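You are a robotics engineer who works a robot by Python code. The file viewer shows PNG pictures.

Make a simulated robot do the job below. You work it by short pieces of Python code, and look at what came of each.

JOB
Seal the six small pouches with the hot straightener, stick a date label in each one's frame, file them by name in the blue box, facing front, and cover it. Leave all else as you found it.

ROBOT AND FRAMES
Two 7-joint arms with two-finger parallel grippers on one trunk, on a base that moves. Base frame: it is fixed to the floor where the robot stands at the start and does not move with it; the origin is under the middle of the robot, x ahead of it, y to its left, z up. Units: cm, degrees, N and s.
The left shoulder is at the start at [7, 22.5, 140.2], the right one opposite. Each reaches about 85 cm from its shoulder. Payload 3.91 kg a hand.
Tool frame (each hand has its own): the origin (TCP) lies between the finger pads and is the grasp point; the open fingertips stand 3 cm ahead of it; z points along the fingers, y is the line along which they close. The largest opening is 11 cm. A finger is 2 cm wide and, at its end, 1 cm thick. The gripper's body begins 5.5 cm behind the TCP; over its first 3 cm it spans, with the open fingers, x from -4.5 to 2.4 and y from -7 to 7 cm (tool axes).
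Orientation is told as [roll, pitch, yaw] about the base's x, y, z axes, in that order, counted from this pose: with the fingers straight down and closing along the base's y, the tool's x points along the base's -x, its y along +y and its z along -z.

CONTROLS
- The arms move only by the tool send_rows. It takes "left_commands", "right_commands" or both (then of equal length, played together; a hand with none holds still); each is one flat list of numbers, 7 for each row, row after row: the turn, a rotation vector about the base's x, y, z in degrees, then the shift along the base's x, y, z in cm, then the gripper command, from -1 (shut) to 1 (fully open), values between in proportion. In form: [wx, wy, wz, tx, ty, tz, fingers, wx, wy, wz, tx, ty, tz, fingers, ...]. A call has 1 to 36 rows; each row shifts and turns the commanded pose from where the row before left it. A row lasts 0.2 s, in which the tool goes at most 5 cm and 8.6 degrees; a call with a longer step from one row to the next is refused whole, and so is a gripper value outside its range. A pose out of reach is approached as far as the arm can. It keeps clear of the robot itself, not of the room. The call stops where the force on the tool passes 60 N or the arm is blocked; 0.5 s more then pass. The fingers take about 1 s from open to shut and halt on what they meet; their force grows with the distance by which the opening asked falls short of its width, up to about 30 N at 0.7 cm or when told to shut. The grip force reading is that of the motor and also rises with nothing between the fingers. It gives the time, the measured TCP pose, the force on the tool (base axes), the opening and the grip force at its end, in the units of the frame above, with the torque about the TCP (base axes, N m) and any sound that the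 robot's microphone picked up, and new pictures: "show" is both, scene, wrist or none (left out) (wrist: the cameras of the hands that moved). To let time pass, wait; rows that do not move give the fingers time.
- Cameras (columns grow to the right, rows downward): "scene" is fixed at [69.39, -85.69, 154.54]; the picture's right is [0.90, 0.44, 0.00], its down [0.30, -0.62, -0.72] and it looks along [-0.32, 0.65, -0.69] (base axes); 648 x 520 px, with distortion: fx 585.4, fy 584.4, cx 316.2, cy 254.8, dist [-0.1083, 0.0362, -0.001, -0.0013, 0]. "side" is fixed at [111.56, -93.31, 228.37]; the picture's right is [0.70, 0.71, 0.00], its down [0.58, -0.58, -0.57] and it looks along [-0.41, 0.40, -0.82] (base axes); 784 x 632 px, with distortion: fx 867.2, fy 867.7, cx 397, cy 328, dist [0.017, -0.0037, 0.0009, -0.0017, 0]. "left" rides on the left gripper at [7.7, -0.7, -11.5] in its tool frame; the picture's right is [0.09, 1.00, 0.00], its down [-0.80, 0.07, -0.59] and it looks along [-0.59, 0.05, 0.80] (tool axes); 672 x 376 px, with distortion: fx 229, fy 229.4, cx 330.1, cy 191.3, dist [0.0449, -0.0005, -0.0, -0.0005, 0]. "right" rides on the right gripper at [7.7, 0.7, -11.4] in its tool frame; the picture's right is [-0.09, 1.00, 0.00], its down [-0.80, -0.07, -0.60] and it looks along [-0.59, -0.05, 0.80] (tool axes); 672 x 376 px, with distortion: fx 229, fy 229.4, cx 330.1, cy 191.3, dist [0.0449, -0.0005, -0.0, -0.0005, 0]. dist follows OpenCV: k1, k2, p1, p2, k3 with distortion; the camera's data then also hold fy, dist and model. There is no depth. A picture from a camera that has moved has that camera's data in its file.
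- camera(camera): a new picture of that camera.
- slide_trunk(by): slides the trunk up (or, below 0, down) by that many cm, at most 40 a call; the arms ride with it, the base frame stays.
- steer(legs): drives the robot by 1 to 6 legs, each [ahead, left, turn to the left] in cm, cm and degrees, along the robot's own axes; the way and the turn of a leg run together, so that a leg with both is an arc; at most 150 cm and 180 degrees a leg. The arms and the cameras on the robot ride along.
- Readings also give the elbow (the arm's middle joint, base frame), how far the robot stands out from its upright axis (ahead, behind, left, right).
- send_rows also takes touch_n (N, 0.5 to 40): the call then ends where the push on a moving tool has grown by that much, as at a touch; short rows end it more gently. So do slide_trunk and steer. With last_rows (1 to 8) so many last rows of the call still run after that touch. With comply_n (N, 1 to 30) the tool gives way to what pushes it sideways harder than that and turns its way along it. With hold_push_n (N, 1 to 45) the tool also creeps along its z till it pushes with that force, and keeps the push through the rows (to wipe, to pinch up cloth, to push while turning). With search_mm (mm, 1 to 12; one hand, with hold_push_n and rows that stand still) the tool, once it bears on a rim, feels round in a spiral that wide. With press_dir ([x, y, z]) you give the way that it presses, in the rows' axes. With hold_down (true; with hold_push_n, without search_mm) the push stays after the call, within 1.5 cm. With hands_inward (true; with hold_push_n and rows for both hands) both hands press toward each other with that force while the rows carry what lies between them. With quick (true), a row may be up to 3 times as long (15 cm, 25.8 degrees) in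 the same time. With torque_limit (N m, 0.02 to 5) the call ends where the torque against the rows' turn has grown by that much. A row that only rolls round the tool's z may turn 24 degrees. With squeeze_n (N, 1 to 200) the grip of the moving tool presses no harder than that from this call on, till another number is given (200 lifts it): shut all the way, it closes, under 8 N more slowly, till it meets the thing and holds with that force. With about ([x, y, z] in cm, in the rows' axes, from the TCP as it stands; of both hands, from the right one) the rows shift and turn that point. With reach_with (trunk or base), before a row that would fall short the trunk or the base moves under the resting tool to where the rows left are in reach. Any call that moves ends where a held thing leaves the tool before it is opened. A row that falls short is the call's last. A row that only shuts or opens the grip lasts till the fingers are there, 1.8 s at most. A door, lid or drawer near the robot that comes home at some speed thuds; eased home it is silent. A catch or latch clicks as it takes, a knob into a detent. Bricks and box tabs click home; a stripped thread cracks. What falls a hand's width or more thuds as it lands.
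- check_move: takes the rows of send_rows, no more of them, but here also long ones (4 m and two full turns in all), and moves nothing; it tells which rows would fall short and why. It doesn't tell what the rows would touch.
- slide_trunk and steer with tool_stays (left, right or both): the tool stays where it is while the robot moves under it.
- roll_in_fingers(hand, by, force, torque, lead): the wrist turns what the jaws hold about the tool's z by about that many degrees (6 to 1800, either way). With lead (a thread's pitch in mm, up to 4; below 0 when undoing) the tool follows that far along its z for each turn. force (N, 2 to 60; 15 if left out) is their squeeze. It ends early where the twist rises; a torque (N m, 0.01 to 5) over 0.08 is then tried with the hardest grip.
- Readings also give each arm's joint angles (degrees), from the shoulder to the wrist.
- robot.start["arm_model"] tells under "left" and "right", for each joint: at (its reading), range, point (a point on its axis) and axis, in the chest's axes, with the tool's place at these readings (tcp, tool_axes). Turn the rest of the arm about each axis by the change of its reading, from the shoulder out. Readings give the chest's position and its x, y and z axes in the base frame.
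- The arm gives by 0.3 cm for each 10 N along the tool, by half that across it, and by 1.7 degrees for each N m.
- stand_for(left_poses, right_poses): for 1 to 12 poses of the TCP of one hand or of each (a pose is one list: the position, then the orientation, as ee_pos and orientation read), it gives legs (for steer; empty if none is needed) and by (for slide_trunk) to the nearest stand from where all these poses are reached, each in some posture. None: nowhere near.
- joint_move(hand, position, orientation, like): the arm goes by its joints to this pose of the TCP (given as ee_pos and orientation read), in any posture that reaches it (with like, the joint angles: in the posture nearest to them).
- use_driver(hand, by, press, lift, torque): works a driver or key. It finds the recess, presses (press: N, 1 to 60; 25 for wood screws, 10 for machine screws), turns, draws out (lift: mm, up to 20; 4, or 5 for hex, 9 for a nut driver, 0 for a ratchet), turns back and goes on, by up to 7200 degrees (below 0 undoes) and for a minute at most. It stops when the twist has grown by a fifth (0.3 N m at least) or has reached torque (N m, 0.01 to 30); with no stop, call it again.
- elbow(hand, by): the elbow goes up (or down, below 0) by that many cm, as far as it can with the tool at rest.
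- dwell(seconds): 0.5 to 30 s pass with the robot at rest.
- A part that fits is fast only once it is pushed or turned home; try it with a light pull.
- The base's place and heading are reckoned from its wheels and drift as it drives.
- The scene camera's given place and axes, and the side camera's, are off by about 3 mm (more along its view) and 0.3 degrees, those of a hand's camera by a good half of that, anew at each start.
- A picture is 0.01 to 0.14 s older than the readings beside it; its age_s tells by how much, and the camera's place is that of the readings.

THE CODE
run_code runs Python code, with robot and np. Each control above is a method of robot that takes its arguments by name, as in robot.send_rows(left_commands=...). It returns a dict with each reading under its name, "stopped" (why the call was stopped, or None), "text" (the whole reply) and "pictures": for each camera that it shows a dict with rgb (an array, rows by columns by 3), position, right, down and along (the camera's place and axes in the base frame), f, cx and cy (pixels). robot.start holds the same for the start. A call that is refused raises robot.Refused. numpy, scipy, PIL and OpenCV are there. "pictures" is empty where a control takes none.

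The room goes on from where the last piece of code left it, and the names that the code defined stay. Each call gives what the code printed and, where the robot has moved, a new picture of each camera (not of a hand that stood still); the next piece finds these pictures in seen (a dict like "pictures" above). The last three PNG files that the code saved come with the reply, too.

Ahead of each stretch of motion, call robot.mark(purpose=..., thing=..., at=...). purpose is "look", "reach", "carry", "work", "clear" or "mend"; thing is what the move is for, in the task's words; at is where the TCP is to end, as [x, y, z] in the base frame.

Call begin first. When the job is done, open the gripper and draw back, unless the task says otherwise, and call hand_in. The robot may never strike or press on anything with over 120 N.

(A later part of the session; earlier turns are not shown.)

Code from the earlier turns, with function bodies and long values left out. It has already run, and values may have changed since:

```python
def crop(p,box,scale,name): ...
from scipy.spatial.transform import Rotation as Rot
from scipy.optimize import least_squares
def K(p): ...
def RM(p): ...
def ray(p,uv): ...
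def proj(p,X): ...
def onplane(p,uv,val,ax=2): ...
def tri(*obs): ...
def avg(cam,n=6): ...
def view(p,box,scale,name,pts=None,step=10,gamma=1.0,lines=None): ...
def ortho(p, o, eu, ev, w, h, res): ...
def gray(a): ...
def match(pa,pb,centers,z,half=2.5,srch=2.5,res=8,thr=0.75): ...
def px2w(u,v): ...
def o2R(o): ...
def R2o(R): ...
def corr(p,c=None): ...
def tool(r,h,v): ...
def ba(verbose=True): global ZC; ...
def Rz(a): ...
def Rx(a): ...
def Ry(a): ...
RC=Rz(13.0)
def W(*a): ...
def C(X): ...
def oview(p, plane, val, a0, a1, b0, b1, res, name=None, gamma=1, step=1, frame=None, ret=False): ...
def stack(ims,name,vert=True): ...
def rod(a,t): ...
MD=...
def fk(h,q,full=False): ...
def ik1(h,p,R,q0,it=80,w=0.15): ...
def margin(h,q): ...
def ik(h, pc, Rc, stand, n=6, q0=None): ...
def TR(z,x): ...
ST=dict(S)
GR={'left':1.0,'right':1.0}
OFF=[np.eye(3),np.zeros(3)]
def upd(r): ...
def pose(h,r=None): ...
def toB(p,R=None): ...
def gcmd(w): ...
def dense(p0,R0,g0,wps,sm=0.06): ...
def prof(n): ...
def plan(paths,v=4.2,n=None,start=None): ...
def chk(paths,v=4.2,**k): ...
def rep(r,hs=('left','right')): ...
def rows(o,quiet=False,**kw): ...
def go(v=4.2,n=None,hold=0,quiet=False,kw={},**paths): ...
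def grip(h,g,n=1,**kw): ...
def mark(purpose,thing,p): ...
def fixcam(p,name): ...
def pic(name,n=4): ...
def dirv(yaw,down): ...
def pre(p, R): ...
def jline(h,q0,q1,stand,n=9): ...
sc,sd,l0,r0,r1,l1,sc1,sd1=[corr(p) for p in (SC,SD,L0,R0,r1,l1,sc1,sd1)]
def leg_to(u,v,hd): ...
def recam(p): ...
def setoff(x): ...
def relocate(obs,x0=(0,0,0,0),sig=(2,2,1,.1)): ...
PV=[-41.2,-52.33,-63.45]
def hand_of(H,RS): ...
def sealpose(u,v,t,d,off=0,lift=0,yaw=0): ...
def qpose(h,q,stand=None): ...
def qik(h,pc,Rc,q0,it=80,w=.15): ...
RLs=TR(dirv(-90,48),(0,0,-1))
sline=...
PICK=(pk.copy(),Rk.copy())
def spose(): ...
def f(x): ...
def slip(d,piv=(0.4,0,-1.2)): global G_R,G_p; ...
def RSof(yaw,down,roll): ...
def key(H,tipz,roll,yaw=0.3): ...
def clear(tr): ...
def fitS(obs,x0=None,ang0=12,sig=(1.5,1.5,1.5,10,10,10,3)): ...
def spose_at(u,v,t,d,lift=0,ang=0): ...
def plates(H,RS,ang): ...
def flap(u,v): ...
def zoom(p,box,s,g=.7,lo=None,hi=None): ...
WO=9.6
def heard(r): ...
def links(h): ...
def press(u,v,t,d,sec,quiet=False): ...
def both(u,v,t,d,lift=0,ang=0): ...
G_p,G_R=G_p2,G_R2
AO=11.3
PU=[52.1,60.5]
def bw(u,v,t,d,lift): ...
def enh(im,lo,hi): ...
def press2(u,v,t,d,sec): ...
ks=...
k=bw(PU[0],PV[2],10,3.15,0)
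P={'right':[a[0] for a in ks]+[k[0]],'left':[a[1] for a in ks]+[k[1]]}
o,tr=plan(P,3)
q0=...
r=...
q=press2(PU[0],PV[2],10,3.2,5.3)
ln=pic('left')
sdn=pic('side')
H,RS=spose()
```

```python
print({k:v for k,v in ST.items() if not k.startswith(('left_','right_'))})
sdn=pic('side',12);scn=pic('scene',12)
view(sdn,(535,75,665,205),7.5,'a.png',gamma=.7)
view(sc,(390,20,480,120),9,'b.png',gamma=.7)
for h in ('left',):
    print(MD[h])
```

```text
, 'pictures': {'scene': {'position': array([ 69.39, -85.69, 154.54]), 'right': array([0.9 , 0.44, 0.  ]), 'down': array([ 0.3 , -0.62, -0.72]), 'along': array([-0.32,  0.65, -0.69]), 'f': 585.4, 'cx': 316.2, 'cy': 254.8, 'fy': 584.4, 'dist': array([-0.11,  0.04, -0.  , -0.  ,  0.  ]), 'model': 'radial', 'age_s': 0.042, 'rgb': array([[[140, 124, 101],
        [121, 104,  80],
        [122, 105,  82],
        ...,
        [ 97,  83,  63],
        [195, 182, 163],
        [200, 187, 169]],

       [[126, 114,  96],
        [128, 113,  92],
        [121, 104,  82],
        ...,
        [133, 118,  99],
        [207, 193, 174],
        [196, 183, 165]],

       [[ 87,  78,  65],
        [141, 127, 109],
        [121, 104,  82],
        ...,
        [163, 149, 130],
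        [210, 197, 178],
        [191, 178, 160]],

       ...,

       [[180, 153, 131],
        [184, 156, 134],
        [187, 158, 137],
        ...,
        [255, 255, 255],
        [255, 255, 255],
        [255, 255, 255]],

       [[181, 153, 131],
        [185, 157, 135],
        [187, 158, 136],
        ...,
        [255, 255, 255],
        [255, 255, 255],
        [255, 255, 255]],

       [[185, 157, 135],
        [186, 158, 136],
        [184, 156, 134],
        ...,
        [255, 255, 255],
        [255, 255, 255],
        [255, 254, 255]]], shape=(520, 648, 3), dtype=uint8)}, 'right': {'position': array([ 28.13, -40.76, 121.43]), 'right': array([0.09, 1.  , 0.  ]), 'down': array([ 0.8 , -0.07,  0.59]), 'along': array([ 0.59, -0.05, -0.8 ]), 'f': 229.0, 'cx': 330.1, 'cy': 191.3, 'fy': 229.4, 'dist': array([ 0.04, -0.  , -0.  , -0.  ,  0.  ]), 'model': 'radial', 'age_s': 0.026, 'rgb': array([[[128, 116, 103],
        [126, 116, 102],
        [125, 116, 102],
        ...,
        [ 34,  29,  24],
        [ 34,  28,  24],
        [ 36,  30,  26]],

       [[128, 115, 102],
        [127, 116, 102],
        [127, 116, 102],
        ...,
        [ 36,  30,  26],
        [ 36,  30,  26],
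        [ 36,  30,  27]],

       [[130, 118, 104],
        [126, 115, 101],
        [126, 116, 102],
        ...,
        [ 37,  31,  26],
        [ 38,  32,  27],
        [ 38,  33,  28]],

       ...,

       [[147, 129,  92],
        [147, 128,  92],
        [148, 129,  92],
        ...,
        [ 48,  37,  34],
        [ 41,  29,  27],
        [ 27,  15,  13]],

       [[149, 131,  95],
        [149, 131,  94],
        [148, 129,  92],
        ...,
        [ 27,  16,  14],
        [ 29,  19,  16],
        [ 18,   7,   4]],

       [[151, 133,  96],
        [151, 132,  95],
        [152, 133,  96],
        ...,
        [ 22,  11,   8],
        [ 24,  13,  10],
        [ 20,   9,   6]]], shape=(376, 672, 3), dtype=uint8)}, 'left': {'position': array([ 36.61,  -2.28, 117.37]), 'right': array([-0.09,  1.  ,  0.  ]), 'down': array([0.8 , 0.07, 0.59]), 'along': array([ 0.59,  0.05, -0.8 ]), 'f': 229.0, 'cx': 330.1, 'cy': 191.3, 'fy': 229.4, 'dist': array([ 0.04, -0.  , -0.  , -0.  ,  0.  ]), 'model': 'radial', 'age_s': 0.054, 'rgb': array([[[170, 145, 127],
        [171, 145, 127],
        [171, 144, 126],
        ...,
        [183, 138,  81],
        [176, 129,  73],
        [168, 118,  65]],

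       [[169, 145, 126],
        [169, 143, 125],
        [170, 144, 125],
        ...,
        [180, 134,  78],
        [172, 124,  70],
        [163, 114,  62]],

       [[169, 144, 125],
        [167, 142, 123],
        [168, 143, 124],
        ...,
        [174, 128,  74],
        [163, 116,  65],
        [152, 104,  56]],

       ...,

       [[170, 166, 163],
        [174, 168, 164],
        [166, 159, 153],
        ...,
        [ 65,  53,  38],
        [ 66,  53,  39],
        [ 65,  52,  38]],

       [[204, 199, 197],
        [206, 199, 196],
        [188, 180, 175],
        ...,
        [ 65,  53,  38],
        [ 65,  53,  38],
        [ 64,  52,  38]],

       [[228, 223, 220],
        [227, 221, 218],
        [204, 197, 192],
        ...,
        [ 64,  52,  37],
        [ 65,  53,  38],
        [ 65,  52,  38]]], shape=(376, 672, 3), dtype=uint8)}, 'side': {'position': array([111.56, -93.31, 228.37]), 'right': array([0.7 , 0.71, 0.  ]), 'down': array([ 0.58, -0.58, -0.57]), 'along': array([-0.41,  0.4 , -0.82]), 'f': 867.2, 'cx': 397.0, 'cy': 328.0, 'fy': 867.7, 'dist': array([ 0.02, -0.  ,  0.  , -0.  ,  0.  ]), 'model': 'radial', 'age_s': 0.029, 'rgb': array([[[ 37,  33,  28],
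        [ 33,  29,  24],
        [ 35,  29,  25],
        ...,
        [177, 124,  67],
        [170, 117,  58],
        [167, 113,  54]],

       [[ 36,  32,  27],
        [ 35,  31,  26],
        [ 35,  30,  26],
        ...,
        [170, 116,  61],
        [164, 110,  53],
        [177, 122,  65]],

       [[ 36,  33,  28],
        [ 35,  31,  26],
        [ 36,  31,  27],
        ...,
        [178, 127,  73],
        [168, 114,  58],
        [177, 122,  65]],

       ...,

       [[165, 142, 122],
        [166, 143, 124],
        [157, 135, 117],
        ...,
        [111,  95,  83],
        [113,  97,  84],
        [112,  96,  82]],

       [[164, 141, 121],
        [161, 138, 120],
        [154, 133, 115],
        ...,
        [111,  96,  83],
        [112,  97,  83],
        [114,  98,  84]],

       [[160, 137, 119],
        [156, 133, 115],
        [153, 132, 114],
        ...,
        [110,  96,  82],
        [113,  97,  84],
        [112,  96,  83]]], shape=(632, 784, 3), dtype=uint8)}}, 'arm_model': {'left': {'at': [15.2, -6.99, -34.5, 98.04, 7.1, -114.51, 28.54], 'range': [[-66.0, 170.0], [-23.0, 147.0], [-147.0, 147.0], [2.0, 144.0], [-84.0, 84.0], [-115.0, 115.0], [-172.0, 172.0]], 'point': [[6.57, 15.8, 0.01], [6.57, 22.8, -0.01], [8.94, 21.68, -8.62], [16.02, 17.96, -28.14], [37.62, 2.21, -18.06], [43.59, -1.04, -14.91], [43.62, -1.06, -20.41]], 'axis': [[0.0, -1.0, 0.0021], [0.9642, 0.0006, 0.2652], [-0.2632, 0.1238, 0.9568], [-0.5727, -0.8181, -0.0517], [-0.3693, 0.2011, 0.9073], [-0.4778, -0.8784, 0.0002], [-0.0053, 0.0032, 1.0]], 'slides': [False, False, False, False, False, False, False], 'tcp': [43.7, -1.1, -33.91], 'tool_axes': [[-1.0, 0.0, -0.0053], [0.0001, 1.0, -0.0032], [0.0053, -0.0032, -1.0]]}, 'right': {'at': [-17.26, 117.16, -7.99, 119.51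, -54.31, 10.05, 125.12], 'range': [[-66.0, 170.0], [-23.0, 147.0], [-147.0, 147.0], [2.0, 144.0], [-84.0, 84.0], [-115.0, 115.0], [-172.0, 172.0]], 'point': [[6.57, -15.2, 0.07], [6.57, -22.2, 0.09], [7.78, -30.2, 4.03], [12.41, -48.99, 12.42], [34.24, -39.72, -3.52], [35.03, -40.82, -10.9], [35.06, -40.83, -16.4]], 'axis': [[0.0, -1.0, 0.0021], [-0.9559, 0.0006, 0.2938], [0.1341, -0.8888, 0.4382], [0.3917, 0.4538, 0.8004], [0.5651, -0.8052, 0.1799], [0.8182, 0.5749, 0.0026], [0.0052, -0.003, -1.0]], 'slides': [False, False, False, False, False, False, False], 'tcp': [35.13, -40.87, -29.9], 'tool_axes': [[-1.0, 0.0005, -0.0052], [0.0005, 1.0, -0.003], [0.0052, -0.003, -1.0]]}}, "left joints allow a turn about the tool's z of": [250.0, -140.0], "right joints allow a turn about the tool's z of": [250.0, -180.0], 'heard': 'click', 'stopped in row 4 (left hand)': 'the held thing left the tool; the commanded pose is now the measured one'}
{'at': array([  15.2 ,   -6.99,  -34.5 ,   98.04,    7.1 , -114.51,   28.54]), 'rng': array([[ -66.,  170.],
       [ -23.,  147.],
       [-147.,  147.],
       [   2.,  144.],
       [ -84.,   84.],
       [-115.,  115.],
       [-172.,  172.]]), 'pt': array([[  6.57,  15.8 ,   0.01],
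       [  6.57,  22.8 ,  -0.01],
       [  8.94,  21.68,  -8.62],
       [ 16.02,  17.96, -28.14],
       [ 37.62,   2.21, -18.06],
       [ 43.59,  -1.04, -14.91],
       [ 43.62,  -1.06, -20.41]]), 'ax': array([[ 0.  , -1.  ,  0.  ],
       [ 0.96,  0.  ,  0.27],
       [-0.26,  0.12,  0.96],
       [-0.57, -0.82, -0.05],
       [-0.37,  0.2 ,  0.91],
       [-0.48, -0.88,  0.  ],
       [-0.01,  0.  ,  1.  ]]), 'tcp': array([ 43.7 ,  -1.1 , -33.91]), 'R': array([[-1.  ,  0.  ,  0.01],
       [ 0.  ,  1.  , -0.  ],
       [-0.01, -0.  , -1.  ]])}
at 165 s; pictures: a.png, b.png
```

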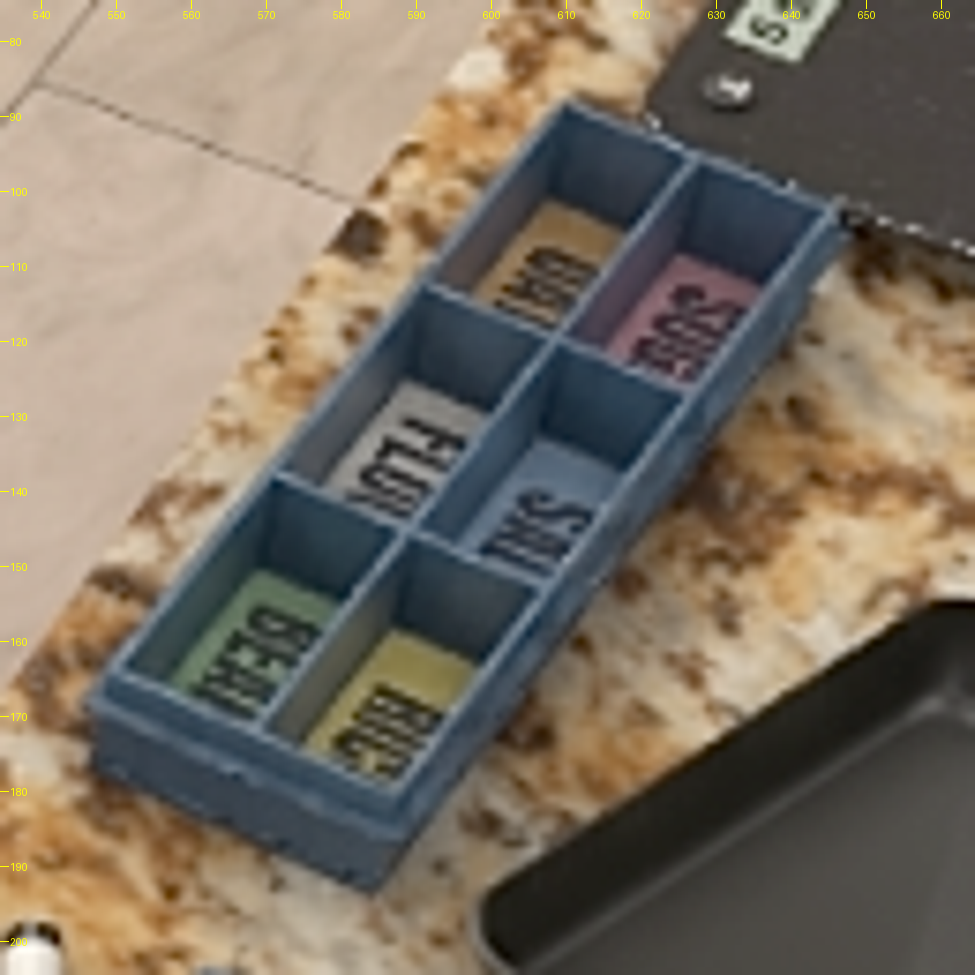

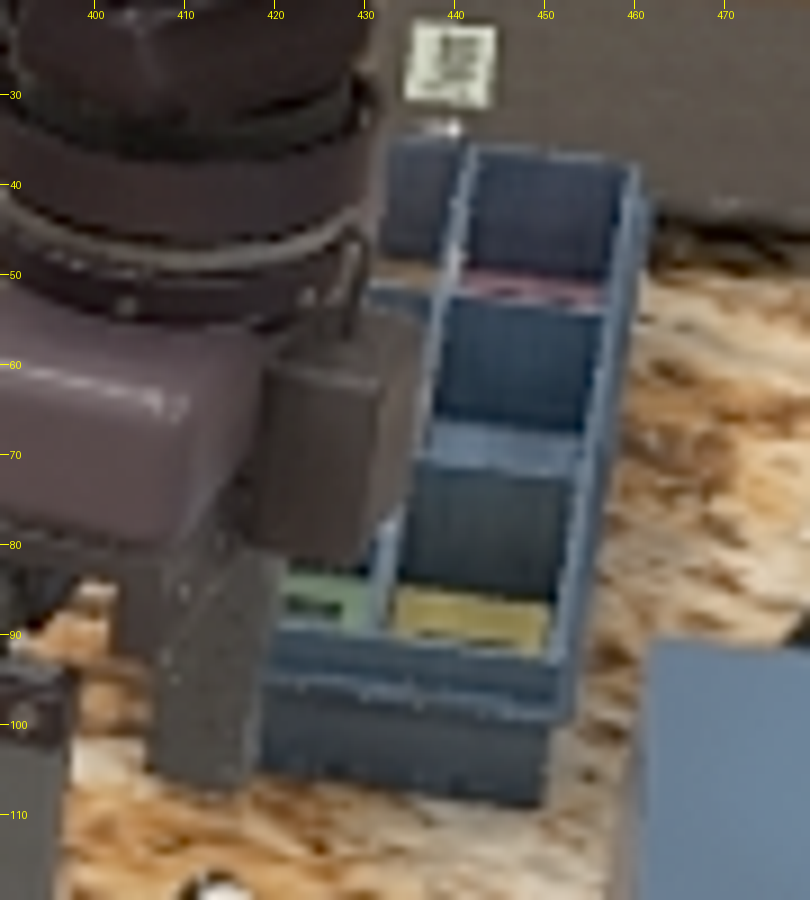

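```python
prs={'far R':((645.5,102.5),(460,37.8)),'far M':((627.5,95.3),(441.7,36)),'d1 M':((609,119.5),(438.3,52)),'d1 R':((626,127),(457,53)),'d2 M':((589,146),(435.3,70)),'d2 R':((606.5,153.5),(454.5,72)),'near M':((569,173),(431.8,90)),'near R':((587,181.5),(451.5,92.5)),'near R bottom':((584.5,193),(450,109)),'near R ledge':((587.5,186.3),(452.5,99.5))}
for n_,(a,b) in prs.items():
    X,e=tri((sdn,a),(sc,b));print(n_,C(X),e)
for z in (95.2,):
  for uv in [(550,164.5),(569,173),(587,181.5),(571,138),(589,146),(606.5,153.5),(591.5,112.5),(609,119.5),(626,127),(610,88.3),(627.5,95.3),(645.5,102.5)]: print(C(onplane(sdn,uv,z)))
for k_ in ST:
    if k_.startswith(('stands','robot','chest','trunk')): print(k_,ST[k_])
```

```text
far R [51.88 46.18 94.95] [0.07, 0.1]
far M [47.33 46.52 94.76] [0.09, 0.12]
d1 M [47.13 36.74 94.74] [0.1, 0.14]
d1 R [51.53 35.74 95.44] [0.24, 0.27]
d2 M [47.11 26.16 95.09] [0.02, 0.06]
d2 R [51.39 25.83 95.31] [0.02, 0.05]
near M [47.06 16.26 95.18] [0.01, 0.04]
near R [51.3  16.1  95.18] [0.45, 0.48]
near R bottom [51.42 16.48 91.2 ] [0.45, 0.42]
near R ledge [51.66 16.44 93.49] [0.14, 0.1]
[42.49 16.36 95.2 ]
[47.07 16.24 95.2 ]
[51.4 16.  95.2]
[42.71 26.22 95.2 ]
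[47.15 26.04 95.2 ]
[51.37 25.94 95.2 ]
[42.98 36.22 95.2 ]
[47.3 36.2 95.2]
[51.53 35.96 95.2 ]
[43.07 46.05 95.2 ]
[47.49 45.95 95.2 ]
[51.96 45.86 95.2 ]
trunk travel left (down, up) [-89.7, 4.3]
robot x, y, heading [16.58, -60.66, 13.3]
stands out [59.2, 26.5, 45.8, 55.4]
chest position [17.09, -60.72, 140.31]
chest axes [[0.9737, 0.2279, -0.0046], [-0.2279, 0.9737, 0.0012], [0.0047, -0.0001, 1.0]]
at 165 s; pictures: none, as the robot has not moved
```

```python
RACK={'RICE':(52.1,-41.2),'SUGAR':(52.1,-52.33),'BEANS':(52.1,-63.45),'FLOUR':(60.5,-41.2),'OATS':(60.5,-52.33),'SALT':(60.5,-63.45)}
BOXC=np.array([47.22,31.1]);BOXY=-0.95
def slot(nm):
    i,j={'BEANS':(-1,-1),'FLOUR':(-1,0),'OATS':(-1,1),'RICE':(1,-1),'SALT':(1,0),'SUGAR':(1,1)}[nm]
    return BOXC+(Rz(BOXY)@[2.2*i,9.95*j,0])[:2]
RP0=np.array([[0,-1,0],[0,0,1],[-1,0,0.]]).T   # columns X (text), Y (up), N (front)
def gripR(phi,side=1):
    c,s=np.cos(np.radians(phi)),np.sin(np.radians(phi));return TR((s,-c,0),(-side*c,-side*s,0))
def RUP(yaw): return Rz(yaw)
import time
t=time.time()
for side in (1,-1):
 for phi in (0,15):
  for cz in (128,136):
    st=(11,-33+19*np.sin(np.radians(phi)),0,cz);out=[]
    for nm,p in [('pOATS',(*RACK['OATS'],107.2)),('pOATSup',(*RACK['OATS'],120)),('pRICE',(*RACK['RICE'],107.2)),('sSUG',(*slot('SUGAR'),107)),('sSUGup',(*slot('SUGAR'),113)),('sRICE',(*slot('RICE'),107))]:
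        q,e=ik('left',p,RP0@gripR(phi,side),st,n=3);out.append('%s e%.1f m%.0f q4=%.0f q7=%.0f'%(nm,e,margin('left',q),q[3],q[6]))
    q,e=ik('left',(44,-20,113),RUP(10)@gripR(phi,side),st,n=4);out.append('up e%.1f m%.0f %s'%(e,margin('left',q),q.round()))
    print(side,phi,cz,' | '.join(out))
print(time.time()-t)
```

```text
1 0 128 pOATS e11.2 m0 q4=59 q7=-67 | pOATSup e16.8 m0 q4=58 q7=-64 | pRICE e0.0 m18 q4=92 q7=97 | sSUG e0.0 m18 q4=45 q7=-10 | sSUGup e0.0 m17 q4=47 q7=-6 | sRICE e9.7 m0 q4=104 q7=-131 | up e0.0 m9 [-29.  46.  22. 135. -54.  37. 133.]
1 0 136 pOATS e10.4 m0 q4=57 q7=-59 | pOATSup e13.0 m0 q4=60 q7=-62 | pRICE e3.0 m0 q4=97 q7=-52 | sSUG e0.0 m11 q4=52 q7=20 | sSUGup e0.0 m16 q4=56 q7=35 | sRICE e0.0 m28 q4=97 q7=16 | up e0.0 m19 [-28.  45.  11. 125. -56.  37. 117.]
1 15 128 pOATS e17.5 m0 q4=62 q7=-69 | pOATSup e5.4 m0 q4=48 q7=101 | pRICE e0.0 m20 q4=93 q7=95 | sSUG e0.0 m21 q4=50 q7=1 | sSUGup e0.0 m17 q4=50 q7=1 | sRICE e0.0 m22 q4=100 q7=18 | up e2.5 m0 [167.  85. 145. 144.  24.  17. 143.]
1 15 136 pOATS e10.0 m0 q4=22 q7=38 | pOATSup e5.3 m0 q4=46 q7=88 | pRICE e0.0 m19 q4=90 q7=89 | sSUG e0.0 m12 q4=52 q7=23 | sSUGup e2.6 m0 q4=2 q7=137 | sRICE e0.0 m27 q4=96 q7=13 | up e0.0 m10 [-35.  24.  10. 134. -55.  16. 112.]
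-1 0 128 pOATS e9.7 m0 q4=48 q7=-91 | pOATSup e16.7 m0 q4=57 q7=114 | pRICE e8.9 m0 q4=100 q7=126 | sSUG e0.0 m12 q4=38 q7=159 | sSUGup e0.0 m16 q4=36 q7=156 | sRICE e0.0 m20 q4=98 q7=-103 | up e0.0 m9 [-28.  44.  22. 135. -56.  37. -47.]
-1 0 136 pOATS e11.2 m0 q4=41 q7=-99 | pOATSup e9.1 m0 q4=52 q7=-84 | pRICE e3.3 m0 q4=96 q7=122 | sSUG e0.0 m13 q4=23 q7=-32 | sSUGup e0.0 m10 q4=38 q7=160 | sRICE e0.0 m19 q4=95 q7=-100 | up e0.0 m19 [-29.  46.  10. 125. -54.  38. -63.]
-1 15 128 pOATS e5.6 m0 q4=44 q7=-97 | pOATSup e5.3 m0 q4=48 q7=-78 | pRICE e0.0 m22 q4=93 q7=-84 | sSUG e0.0 m17 q4=47 q7=-109 | sSUGup e0.0 m14 q4=39 q7=158 | sRICE e0.0 m12 q4=102 q7=-153 | up e1.4 m0 [-33.  28.  17. 144. -52.  14. -51.]
-1 15 136 pOATS e6.9 m0 q4=41 q7=-99 | pOATSup e17.8 m0 q4=59 q7=102 | pRICE e0.0 m20 q4=90 q7=-90 | sSUG e0.6 m0 q4=2 q7=-81 | sSUGup e0.0 m20 q4=54 q7=-131 | sRICE e3.6 m0 q4=91 q7=172 | up e0.0 m10 [-36.  26.   9. 134. -52.  17. -68.]
4.435276746749878
at 165 s; pictures: none, as the robot has not moved
```

```python
def ik2(h,pc,Rc,stand,seeds,wm=.6):
    B=Rz(stand[2]);p=B.T@(np.array(pc,float)-[stand[0]+.55*np.cos(np.radians(stand[2])),stand[1]+.55*np.sin(np.radians(stand[2])),stand[3]]);R=B.T@Rc
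    m=MD[h];mid=m['rng'].mean(1);hw=(m['rng'][:,1]-m['rng'][:,0])/2
    def f(q):
        pp,RR=fk(h,q);d=np.maximum(0,np.abs(q-mid)-(hw-35))/35
        return np.r_[p-pp,20*Rot.from_matrix(R@RR.T).as_rotvec(),wm*d**2]
    def J(q):
        pp,RR,P,A=fk(h,q,True);d=np.maximum(0,np.abs(q-mid)-(hw-35))/35
        return np.r_[-np.radians(1)*np.r_[np.cross(A,pp-P).T,20*A.T],np.diag(wm*2*d/35*np.sign(q-mid))]
    best=None
    for s in seeds:
        r=least_squares(f,np.clip(np.array(s,float),m['rng'][:,0]+1,m['rng'][:,1]-1),J,bounds=(m['rng'][:,0],m['rng'][:,1]),max_nfev=40)
        if best is None or r.cost<best.cost: best=r
    return best.x,np.linalg.norm(best.fun[:6])
SL=[[60,30,-60,70,-50,-50,q7] for q7 in(-90,0,90)]
t=time.time()
for hd in (-10,-20,-30):
 for phi in (0,15):
  for cz in (132,140):
    sh=Rz(hd)@[7.1,22.8,0]
    v0=-10.5+19*np.sin(np.radians(phi))-sh[1]
    st=(10,v0,hd,cz);out=[]
    for nm,p in [('pOATS',(*RACK['OATS'],107.2)),('pOATSup',(*RACK['OATS'],115)),('sSUG',(*slot('SUGAR'),107)),('sSUGup',(*slot('SUGAR'),113)),('sOATS',(*slot('OATS'),107))]:
        q,e=ik2('left',p,RP0@gripR(phi,1),st,SL);out.append('%s e%.1f m%.0f %s'%(nm,e,margin('left',q),q.round().astype(int).tolist()))
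    print(hd,phi,cz,round(v0),' | '.join(out))
print(time.time()-t)
```

```text
-10 0 132 -32 pOATS e0.1 m2 [108, -21, -126, 51, -66, 40, 86] | pOATSup e0.1 m1 [120, -22, -129, 54, -63, 52, 88] | sSUG e0.0 m34 [-27, 113, -31, 51, -50, 51, -10] | sSUGup e0.0 m28 [-22, 119, -36, 51, -53, 57, -13] | sOATS e0.0 m33 [-6, 114, -48, 59, -50, 46, -13]
-10 0 140 -32 pOATS e0.1 m0 [95, -23, -125, 44, -66, 30, 81] | pOATSup e0.1 m2 [108, -21, -126, 51, -66, 39, 86] | sSUG e0.0 m12 [91, 78, -127, 27, -72, 32, -36] | sSUGup e0.0 m35 [-30, 111, -27, 50, -49, 49, -11] | sOATS e0.0 m35 [-13, 103, -40, 54, -49, 40, -15]
-10 15 132 -27 pOATS e0.0 m8 [102, -15, -113, 53, -60, 27, 86] | pOATSup e0.0 m8 [114, -15, -116, 56, -58, 39, 91] | sSUG e0.0 m34 [-30, 113, -30, 50, -50, 67, -10] | sSUGup e0.0 m28 [-26, 119, -37, 51, -53, 74, -13] | sOATS e0.0 m33 [-11, 114, -47, 59, -50, 63, -13]
-10 15 140 -27 pOATS e0.1 m7 [89, -16, -110, 46, -60, 17, 78] | pOATSup e0.0 m8 [102, -15, -112, 53, -60, 27, 86] | sSUG e0.0 m23 [-43, 110, -32, 53, -14, 65, 17] | sSUGup e0.0 m34 [-32, 112, -30, 51, -44, 66, -6] | sOATS e0.0 m35 [-23, 103, -35, 53, -49, 57, -14]
-20 0 132 -29 pOATS e0.0 m14 [110, -9, -125, 62, -64, 35, 93] | pOATSup e0.0 m13 [121, -10, -128, 63, -65, 46, 93] | sSUG e0.0 m33 [14, 114, -70, 58, -50, 47, -12] | sSUGup e0.0 m27 [9, 120, -67, 58, -54, 53, -15] | sOATS e0.0 m29 [28, 118, -81, 64, -52, 43, -16]
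-20 0 140 -29 pOATS e0.0 m13 [98, -10, -124, 56, -64, 26, 89] | pOATSup e0.0 m14 [110, -9, -125, 62, -64, 35, 93] | sSUG e0.0 m35 [24, 103, -79, 52, -49, 40, -14] | sSUGup e0.0 m35 [15, 111, -72, 57, -49, 45, -12] | sOATS e0.0 m37 [35, 110, -92, 61, -44, 39, -12]
-20 15 132 -25 pOATS e0.0 m21 [104, -2, -115, 64, -57, 24, 94] | pOATSup e0.0 m20 [115, -3, -117, 65, -57, 34, 97] | sSUG e0.0 m34 [9, 113, -70, 58, -50, 64, -12] | sSUGup e0.0 m28 [4, 119, -67, 58, -54, 70, -15] | sOATS e0.0 m30 [22, 117, -81, 64, -52, 60, -16]
-20 15 140 -25 pOATS e0.0 m20 [92, -3, -111, 58, -57, 14, 86] | pOATSup e0.0 m21 [104, -2, -115, 64, -57, 24, 93] | sSUG e0.0 m35 [15, 102, -74, 51, -49, 57, -13] | sSUGup e0.0 m35 [10, 111, -71, 57, -49, 62, -12] | sOATS e0.0 m35 [34, 108, -92, 59, -49, 54, -16]
-30 0 132 -27 pOATS e0.0 m20 [112, 2, -127, 69, -63, 33, 98] | pOATSup e0.0 m18 [122, 0, -129, 70, -65, 43, 98] | sSUG e0.0 m25 [41, 122, -96, 62, -54, 43, -16] | sSUGup e0.0 m21 [32, 126, -89, 62, -57, 49, -18] | sOATS e0.0 m19 [47, 128, -100, 67, -54, 40, -20]
-30 0 140 -27 pOATS e0.0 m21 [100, 1, -125, 64, -63, 24, 96] | pOATSup e0.0 m21 [112, 2, -126, 69, -63, 32, 98] | sSUG e0.0 m33 [27, 114, -108, 65, -15, 46, 12] | sSUGup e0.0 m27 [44, 120, -98, 61, -52, 41, -16] | sOATS e0.0 m31 [16, 115, -116, 70, 10, 44, 27]
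-30 15 132 -22 pOATS e0.0 m29 [107, 8, -118, 72, -55, 22, 100] | pOATSup e0.0 m28 [117, 7, -119, 73, -56, 31, 102] | sSUG e0.0 m27 [36, 120, -96, 62, -53, 60, -16] | sSUGup e0.0 m22 [27, 125, -90, 62, -57, 67, -19] | sOATS e0.0 m21 [43, 126, -101, 67, -55, 57, -21]
-30 15 140 -22 pOATS e0.0 m30 [95, 7, -116, 67, -53, 14, 95] | pOATSup e0.0 m29 [106, 8, -118, 72, -55, 22, 100] | sSUG e0.0 m34 [52, 113, -111, 57, -49, 54, -15] | sSUGup e0.0 m28 [40, 119, -99, 61, -52, 58, -16] | sOATS e0.0 m29 [33, 118, -117, 70, -8, 58, 12]
5.652606964111328
at 165 s; pictures: none, as the robot has not moved
```

```python
from scipy.spatial import cKDTree
def boxpts(lo,hi,st=1.0):
    ax=[np.linspace(a,b,max(2,int(np.ceil((b-a)/st))+1)) for a,b in zip(lo,hi)]
    g=np.array(np.meshgrid(*ax,indexing='ij')).reshape(3,-1).T
    on=np.zeros(len(g),bool)
    for i in range(3): on|=np.isclose(g[:,i],lo[i])|np.isclose(g[:,i],hi[i])
    return g[on]
def handpts(h,w):
    L=[]
    for s in(1,-1):
        for z0,z1,t in((0,3,1.0),(-5.5,0,1.5)):
            y=sorted([s*w/2,s*(w/2+t)]);L.append(boxpts((-1,y[0],z0),(1,y[1],z1),.7))
    hs=max(5.7,w/2+1.6)
    L.append(boxpts((-4.5,-2,-8.5),(2.4,2,-5.5),1.2));L.append(boxpts((-2.4,-hs,-8.5),(2.4,hs,-5.5),1.2));L.append(boxpts((-3,-5.7,-12.5),(3,5.7,-8.5),1.5))
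    cy=-.7 if h=='left' else .7
    L.append(boxpts((6.5,cy-1.7,-14.5),(10.3,cy+1.7,-10.5),1.2))
    a=np.radians(np.arange(0,360,30))
    for z in np.arange(-13,-23.1,-2.5): L.append(np.c_[4.4*np.cos(a),4.4*np.sin(a),np.full(12,z)])
    return np.concatenate(L)
def strpts(ang=11.3):
    L=[]
    for A,n in((0,(-2,-.1)),(ang,(.1,2))):
        P=np.r_[boxpts((-1.7,-1.65,n[0]),(11,1.65,n[1])),boxpts((12,-2.9,n[0]*.7),(27.5,2.9,n[1]*.7)),boxpts((12,-1.9,n[0]),(27.5,1.9,n[1]))];L.append(P@Ry(-A).T)
    return np.concatenate(L)
SP=strpts()
ENV={'counter':((39.9,-150,60),(110,100,90.9)),'board':((42.8,-69.2,90.9),(63.5,-35,91.8)),'ledge':((44.25,-68,91.8),(48,-37,94.85)),'rails':((49.3,-69,91.8),(63.3,-35.5,92.9)),
     'cover':((52.5,-32.4,90.9),(63.1,-1.6,105)),'knob':((56.9,-20.6,105),(58.7,-13.4,107.6)),'box':((42.2,15.7,90.9),(52.2,46.5,95.2)),'bags':((66,-110,90.9),(110,-10,98)),'marker':((43,-4,90.9),(51,11,93))}
def pouchenv(nm,u,v,z0=91.8):
    ENV[nm]=((u-1.9,v-4.6,z0),(u+1.9,v+4.6,z0+9.5));ENV[nm+'_w']=((u-1.1,v-4.6,z0),(u+1.1,v+4.6,z0+11.5));ENV[nm+'_f']=((u-.1,v-4.6,z0),(u+.1,v+4.6,z0+16.1))
for nm,(u,v) in RACK.items(): pouchenv(nm,u,v)
def clear(P,skip=()):
    best=(99,None)
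    for k,(lo,hi) in ENV.items():
        if k.split('_')[0] in skip: continue
        d=np.maximum(np.array(lo)-P,P-np.array(hi));s=np.linalg.norm(np.maximum(d,0),axis=1)+np.minimum(d.max(1),0)
        if s.min()<best[0]: best=(round(float(s.min()),1),k)
    d=np.c_[np.hypot(P[:,0]-52.3,P[:,1]+101.8)-11,P[:,2]-104.9];s=np.linalg.norm(np.maximum(d,0),axis=1)+np.minimum(d.max(1),0)
    if s.min()<best[0]: best=(round(float(s.min()),1),'bowl')
    return best
def mind(A,B): return round(float(cKDTree(A).query(B)[0].min()),1)
def trim(o,tr): return o
PHI=15
RG=gripR(PHI,1)
STAND=(10,-26.3,-25,140.3)
def before_drive(p,R,cur=(2.5,-61.8,.5),st=STAND):
    M=Rz(cur[2]-st[2]);return M@(np.array(p)-[st[0],st[1],0])+[cur[0],cur[1],0],M@R
LP,LR=before_drive((52.1,-37.5,121),RP0@RG);print(LP)
H,RS=spose()
pl=pose('left')[0]
Lw=[(pl+[0,3.5,5.5],RLs,gcmd(WO)),(pl+[-1,7.5,12],RLs,gcmd(WO)),(LP,LR,gcmd(3))]
def S(H,yaw,down,roll=90): return hand_of(np.array(H,float),RSof(yaw,down,roll))
Rw=[S((52.2,-83.6,113.0),84.3,7),S((51.5,-84,114.8),81,4),S((46,-83,115),50,3),S((39.5,-80.5,114.5),15,3),S((36.8,-79.2,111),1.5,5),S((36.7,-78.8,103),.3,8),key((36.7,-78.8,98.2),94.7,90)]
oL,trL=plan({'left':Lw},3.6);oR,trR=plan({'right':Rw},4.0)
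nL,nR=len(oL['left']),len(oR['right']);lag=2;N=max(nL,nR+lag);print(nL,nR)
def padrows(a,pre,N,g0):
    return np.r_[np.tile(np.r_[np.zeros(6),g0],(pre,1)),a,np.tile(np.r_[np.zeros(6),a[-1,6]],(N-pre-len(a),1))]
O={'left':padrows(oL['left'],0,N,GR['left']),'right':padrows(oR['right'],lag,N,GR['right'])}
for i in range(N+1):
    a=min(i,nL);b=min(max(i-lag,0),nR)
    pL,RL_=trL['left'][0][a],trL['left'][1][a];pR,RR_=trR['right'][0][b],trR['right'][1][b]
    wl=(O['left'][max(i-1,0),6]+1)*5.5
    HL=handpts('left',wl)@RL_.T+pL;HR=handpts('right',3)@RR_.T+pR;RS_=RR_@G_R.T;SS=SP@RS_.T+pR-RS_@G_p
    print(i,pL.round(1),pR.round(1),'L',clear(HL),'R',clear(HR),'S',clear(SS),'LS',mind(HL,SS))
def chko(O):
    r=robot.check_move(**{h+'_commands':[float(x) for x in a.ravel()] for h,a in O.items()});print(r['text'])
chko(O)
```

```text
[ 45.32 -53.78 121.  ]
13 19
0 [ 52.1 -61.9 108. ] [ 54.  -84.3 111.2] L (1.1, 'SUGAR_f') R (1.4, 'bowl') S (1.3, 'BEANS_w') LS 0.5
1 [ 52.1 -61.4 108.8] [ 54.  -84.3 111.2] L (2.0, 'SALT_f') R (1.4, 'bowl') S (1.3, 'BEANS_w') LS 0.5
2 [ 52.1 -60.4 110.4] [ 54.  -84.3 111.2] L (2.5, 'SALT_f') R (1.4, 'bowl') S (1.3, 'BEANS_w') LS 0.5
3 [ 52.1 -58.8 112.9] [ 54.  -84.4 112.3] L (3.3, 'SALT_f') R (2.3, 'bowl') S (1.4, 'BEANS_f') LS 0.4
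4 [ 52.  -57.  115.8] [ 53.8 -84.9 114.4] L (5.7, 'SALT_f') R (4.0, 'bowl') S (2.0, 'BEANS_f') LS 0.2
5 [ 51.5 -55.2 118.7] [ 52.6 -85.1 115.2] L (8.5, 'OATS_f') R (4.7, 'bowl') S (2.3, 'SUGAR_f') LS 0.4
6 [ 50.8 -54.3 120.2] [ 51.3 -85.1 115.3] L (9.8, 'SUGAR_f') R (4.7, 'bowl') S (2.4, 'SUGAR_f') LS 2.4
7 [ 50.1 -54.1 120.4] [ 50.  -85.1 115.3] L (9.6, 'SUGAR_f') R (4.7, 'bowl') S (2.5, 'SALT_f') LS 1.9
8 [ 49.3 -54.  120.7] [ 48.5 -85.  115.3] L (9.6, 'SUGAR_f') R (4.8, 'bowl') S (2.8, 'SALT_f') LS 3.2
9 [ 48.4 -53.9 120.8] [ 47.1 -84.9 115.3] L (9.7, 'SUGAR_f') R (5.0, 'bowl') S (3.0, 'SALT_f') LS 6.0
10 [ 47.3 -53.8 120.9] [ 45.7 -84.7 115.3] L (9.9, 'SUGAR_f') R (6.2, 'bowl') S (2.8, 'SALT_f') LS 9.2
11 [ 46.4 -53.8 121. ] [ 44.2 -84.4 115.3] L (10.3, 'SUGAR_f') R (7.6, 'bowl') S (2.8, 'SALT_f') LS 12.1
12 [ 45.7 -53.8 121. ] [ 42.8 -83.9 115.2] L (10.7, 'SUGAR_f') R (8.6, 'bowl') S (2.8, 'SALT_f') LS 14.4
13 [ 45.3 -53.8 121. ] [ 41.3 -83.4 115.1] L (10.9, 'SUGAR_f') R (10.5, 'bowl') S (2.7, 'SALT_f') LS 16.1
14 [ 45.3 -53.8 121. ] [ 39.8 -82.8 114.9] L (10.9, 'SUGAR_f') R (12.5, 'bowl') S (2.5, 'SALT_f') LS 17.4
15 [ 45.3 -53.8 121. ] [ 38.  -82.1 114.3] L (10.9, 'SUGAR_f') R (13.1, 'bowl') S (2.1, 'SALT_f') LS 18.2
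16 [ 45.3 -53.8 121. ] [ 36.3 -81.3 112.4] L (10.9, 'SUGAR_f') R (13.5, 'bowl') S (2.5, 'SALT_f') LS 19.0
17 [ 45.3 -53.8 121. ] [ 35.9 -80.9 109.2] L (10.9, 'SUGAR_f') R (13.1, 'bowl') S (3.4, 'SALT_w') LS 20.6
18 [ 45.3 -53.8 121. ] [ 35.9 -80.7 105.3] L (10.9, 'SUGAR_f') R (11.6, 'counter') S (2.4, 'bags') LS 22.6
19 [ 45.3 -53.8 121. ] [ 35.9 -80.7 101.9] L (10.9, 'SUGAR_f') R (8.3, 'counter') S (2.0, 'bags') LS 24.7
20 [ 45.3 -53.8 121. ] [ 35.9 -80.7  99.7] L (10.9, 'SUGAR_f') R (6.1, 'counter') S (1.7, 'bags') LS 26.1
21 [ 45.3 -53.8 121. ] [ 35.9 -80.7  98.6] L (10.9, 'SUGAR_f') R (5.1, 'counter') S (0.8, 'counter') LS 26.8
every row is in reach
at 165 s; pictures: scene, side
```

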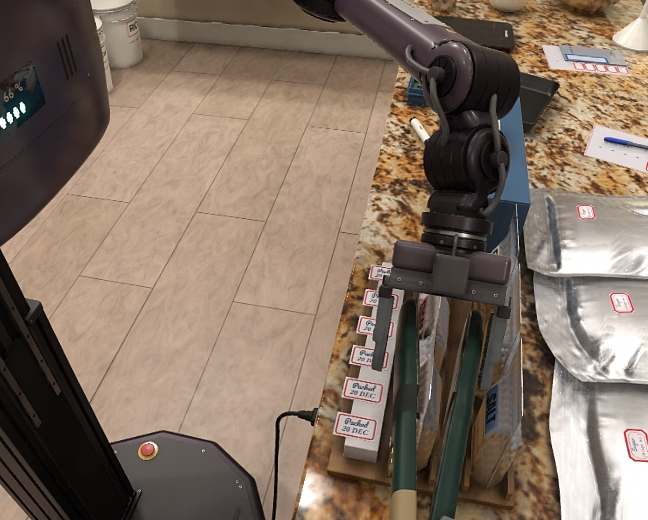

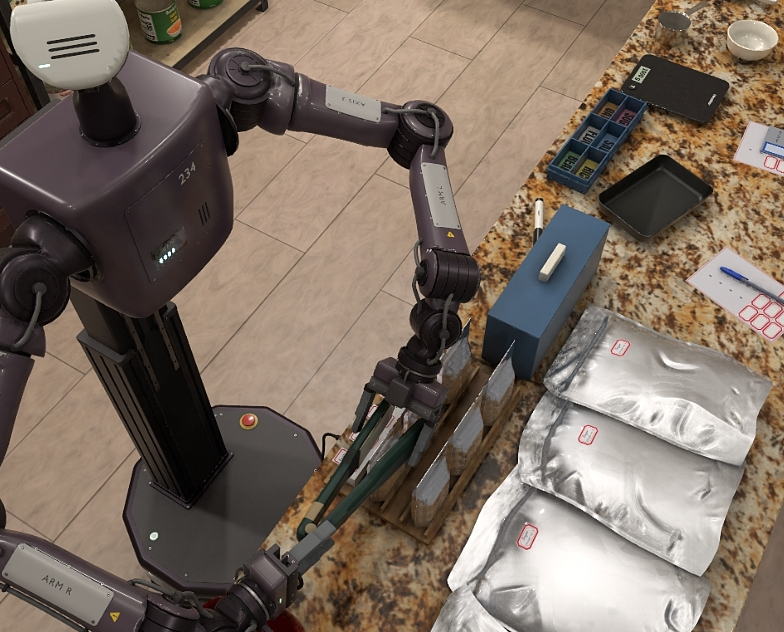

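```python
lag=4;N=max(nL,nR+lag)
O={'left':padrows(oL['left'],0,N,GR['left']),'right':padrows(oR['right'],lag,N,GR['right'])}
mark('carry','hot straightener back to its place',Rw[-1][0])
r=rows(O)
H,RS=spose();print(H,RS)
sdn=pic('side');scn=pic('scene');rn=pic('right');ln=pic('left')
view(sdn,(200,430,470,632),3.6,'a.png',pts=[W(H+RS@[0,-1.65,0])],lines=sline(H,RS,AO))
```

```text
left p [ 45.25 -53.73 121.09] z [ 0.11 -0.24 -0.96] x [-0.41  0.87 -0.27] w 2.99 gf 0.1 F [ 0.94  0.5  -0.8 ] M [-0.01  0.   -0.01] q [101.  42. -89. 118. -78.   7. 103.]
right p [ 35.86 -80.47  98.79] z [ 0.99 -0.07 -0.1 ] x [-0.08 -1.   -0.05] w 3.02 gf 27.9 F [-0.71 -0.86 -3.2 ] M [-0.09  0.54 -0.03] q [-50.   9. -19. 111.  27.  24. -82.]
time: 170.1 | left joints allow a turn about the tool's z of: [280.0, -70.0] | right joints allow a turn about the tool's z of: [110.0, -100.0] | stopped: None
[ 36.67 -78.57  98.38] [[ 0.99 -0.14 -0.01]
 [ 0.01 -0.    1.  ]
 [-0.14 -0.99 -0.  ]]
at 173 s; pictures: scene, right, left, side, a.png
```

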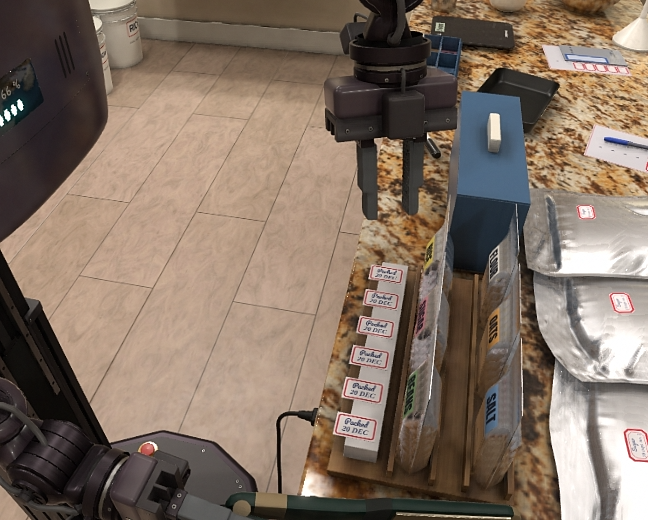

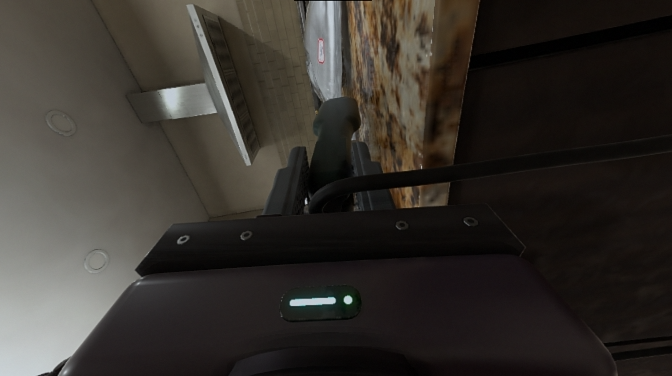

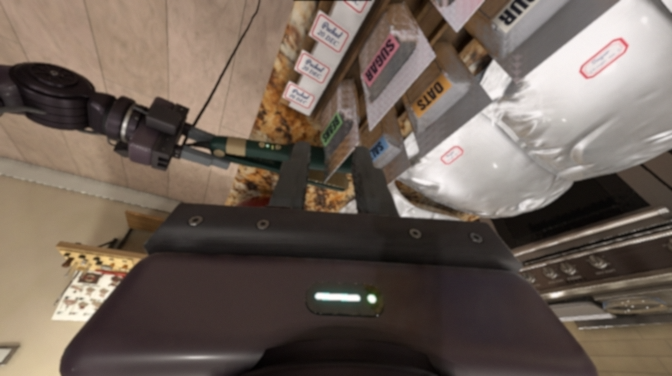

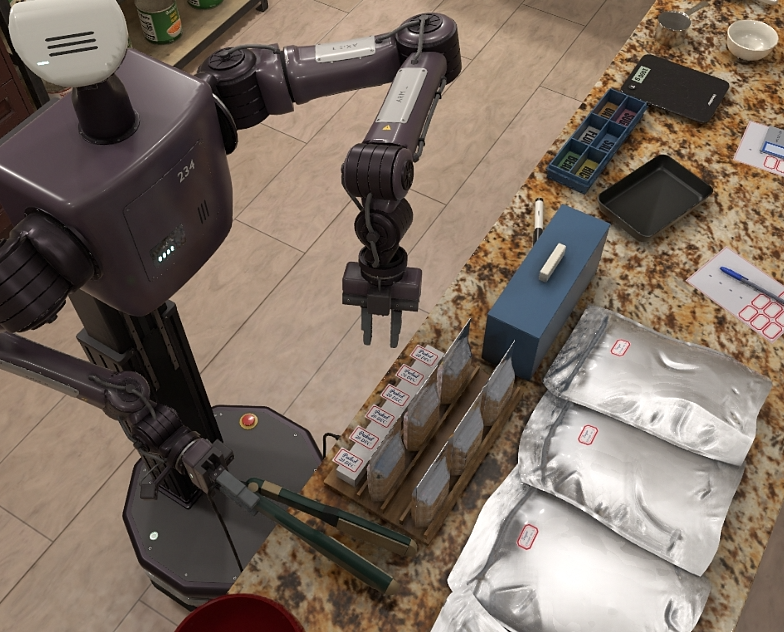

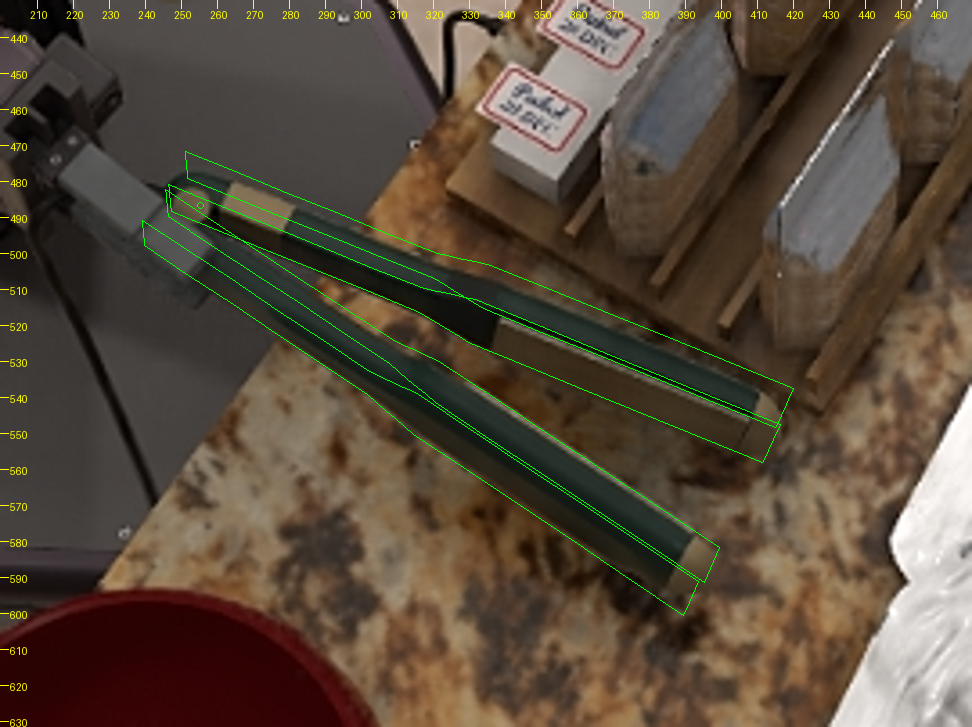

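```python
Rw=[key((36.8,-78.4,97.6),94.0,75),key((36.9,-78.1,96.9),93.95,55),key((37.0,-77.7,95.8),93.6,30),key((37.0,-77.4,94.6),93.1,8),key((37.05,-77.3,93.7),92.9,0)]
o,tr=plan({'right':Rw},4.0)
for p,R in zip(*tr['right']):
    RS_=R@G_R.T;print(p.round(1),clear(handpts('right',3)@R.T+p),clear(SP@RS_.T+p-RS_@G_p))
chko(o)
mark('carry','hot straightener back to its place',key((37.05,-77.3,92.9),92.9,0)[0])
r=rows(o)
H,RS=spose();print(H,RS)
sdn=pic('side');rn=pic('right')
view(sdn,(200,430,470,632),3.6,'a.png',lines=sline(H,RS,AO))
view(sd,(200,430,470,632),3.6,'b.png',lines=sline(H,RS,AO))
```

```text
[ 35.9 -80.5  98.8] (5.2, 'counter') (0.9, 'counter')
[ 35.9 -80.5  98.6] (5.0, 'counter') (0.7, 'counter')
[ 35.9 -80.4  98.3] (4.7, 'counter') (0.4, 'counter')
[ 35.9 -80.4  97.8] (4.1, 'counter') (0.0, 'counter')
[ 35.9 -80.3  97.3] (3.6, 'counter') (-0.2, 'counter')
[ 35.9 -80.1  96.8] (3.2, 'counter') (-0.3, 'counter')
[ 35.9 -79.9  96.4] (2.8, 'counter') (-0.2, 'counter')
[ 35.9 -79.7  95.9] (2.5, 'counter') (-0.2, 'counter')
[ 36.  -79.5  95.5] (2.1, 'counter') (-0.2, 'counter')
[ 36.  -79.2  95. ] (1.8, 'counter') (-0.1, 'counter')
[ 36.  -79.   94.5] (1.6, 'counter') (-0.1, 'counter')
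[ 36.  -78.7  94. ] (1.4, 'counter') (-0.1, 'counter')
[ 36.  -78.4  93.6] (1.2, 'counter') (-0.0, 'counter')
[ 36.  -78.1  93.1] (1.1, 'counter') (-0.0, 'counter')
[ 36.  -77.8  92.6] (1.0, 'counter') (-0.0, 'counter')
[ 36.1 -77.7  92.1] (0.9, 'counter') (-0.0, 'counter')
[ 36.1 -77.6  91.8] (0.8, 'counter') (-0.0, 'counter')
every row is in reach
right p [ 36.03 -77.7   91.63] z [ 0.99 -0.03 -0.12] x [-0.12  0.06 -0.99] w 3.02 gf 27.5 F [-0.7   1.39 -1.7 ] M [-0.02 -0.11  0.1 ] q [-45.  -7.  -6.  96.   3.  32.  -4.]
time: 177.0 | right joints allow a turn about the tool's z of: [0.0, -200.0] | stopped: None
[ 36.98 -77.41  93.49] [[ 1.   -0.01  0.04]
 [ 0.01  1.    0.  ]
 [-0.04 -0.    1.  ]]
at 177 s; pictures: scene, right, side, a.png, b.png
```

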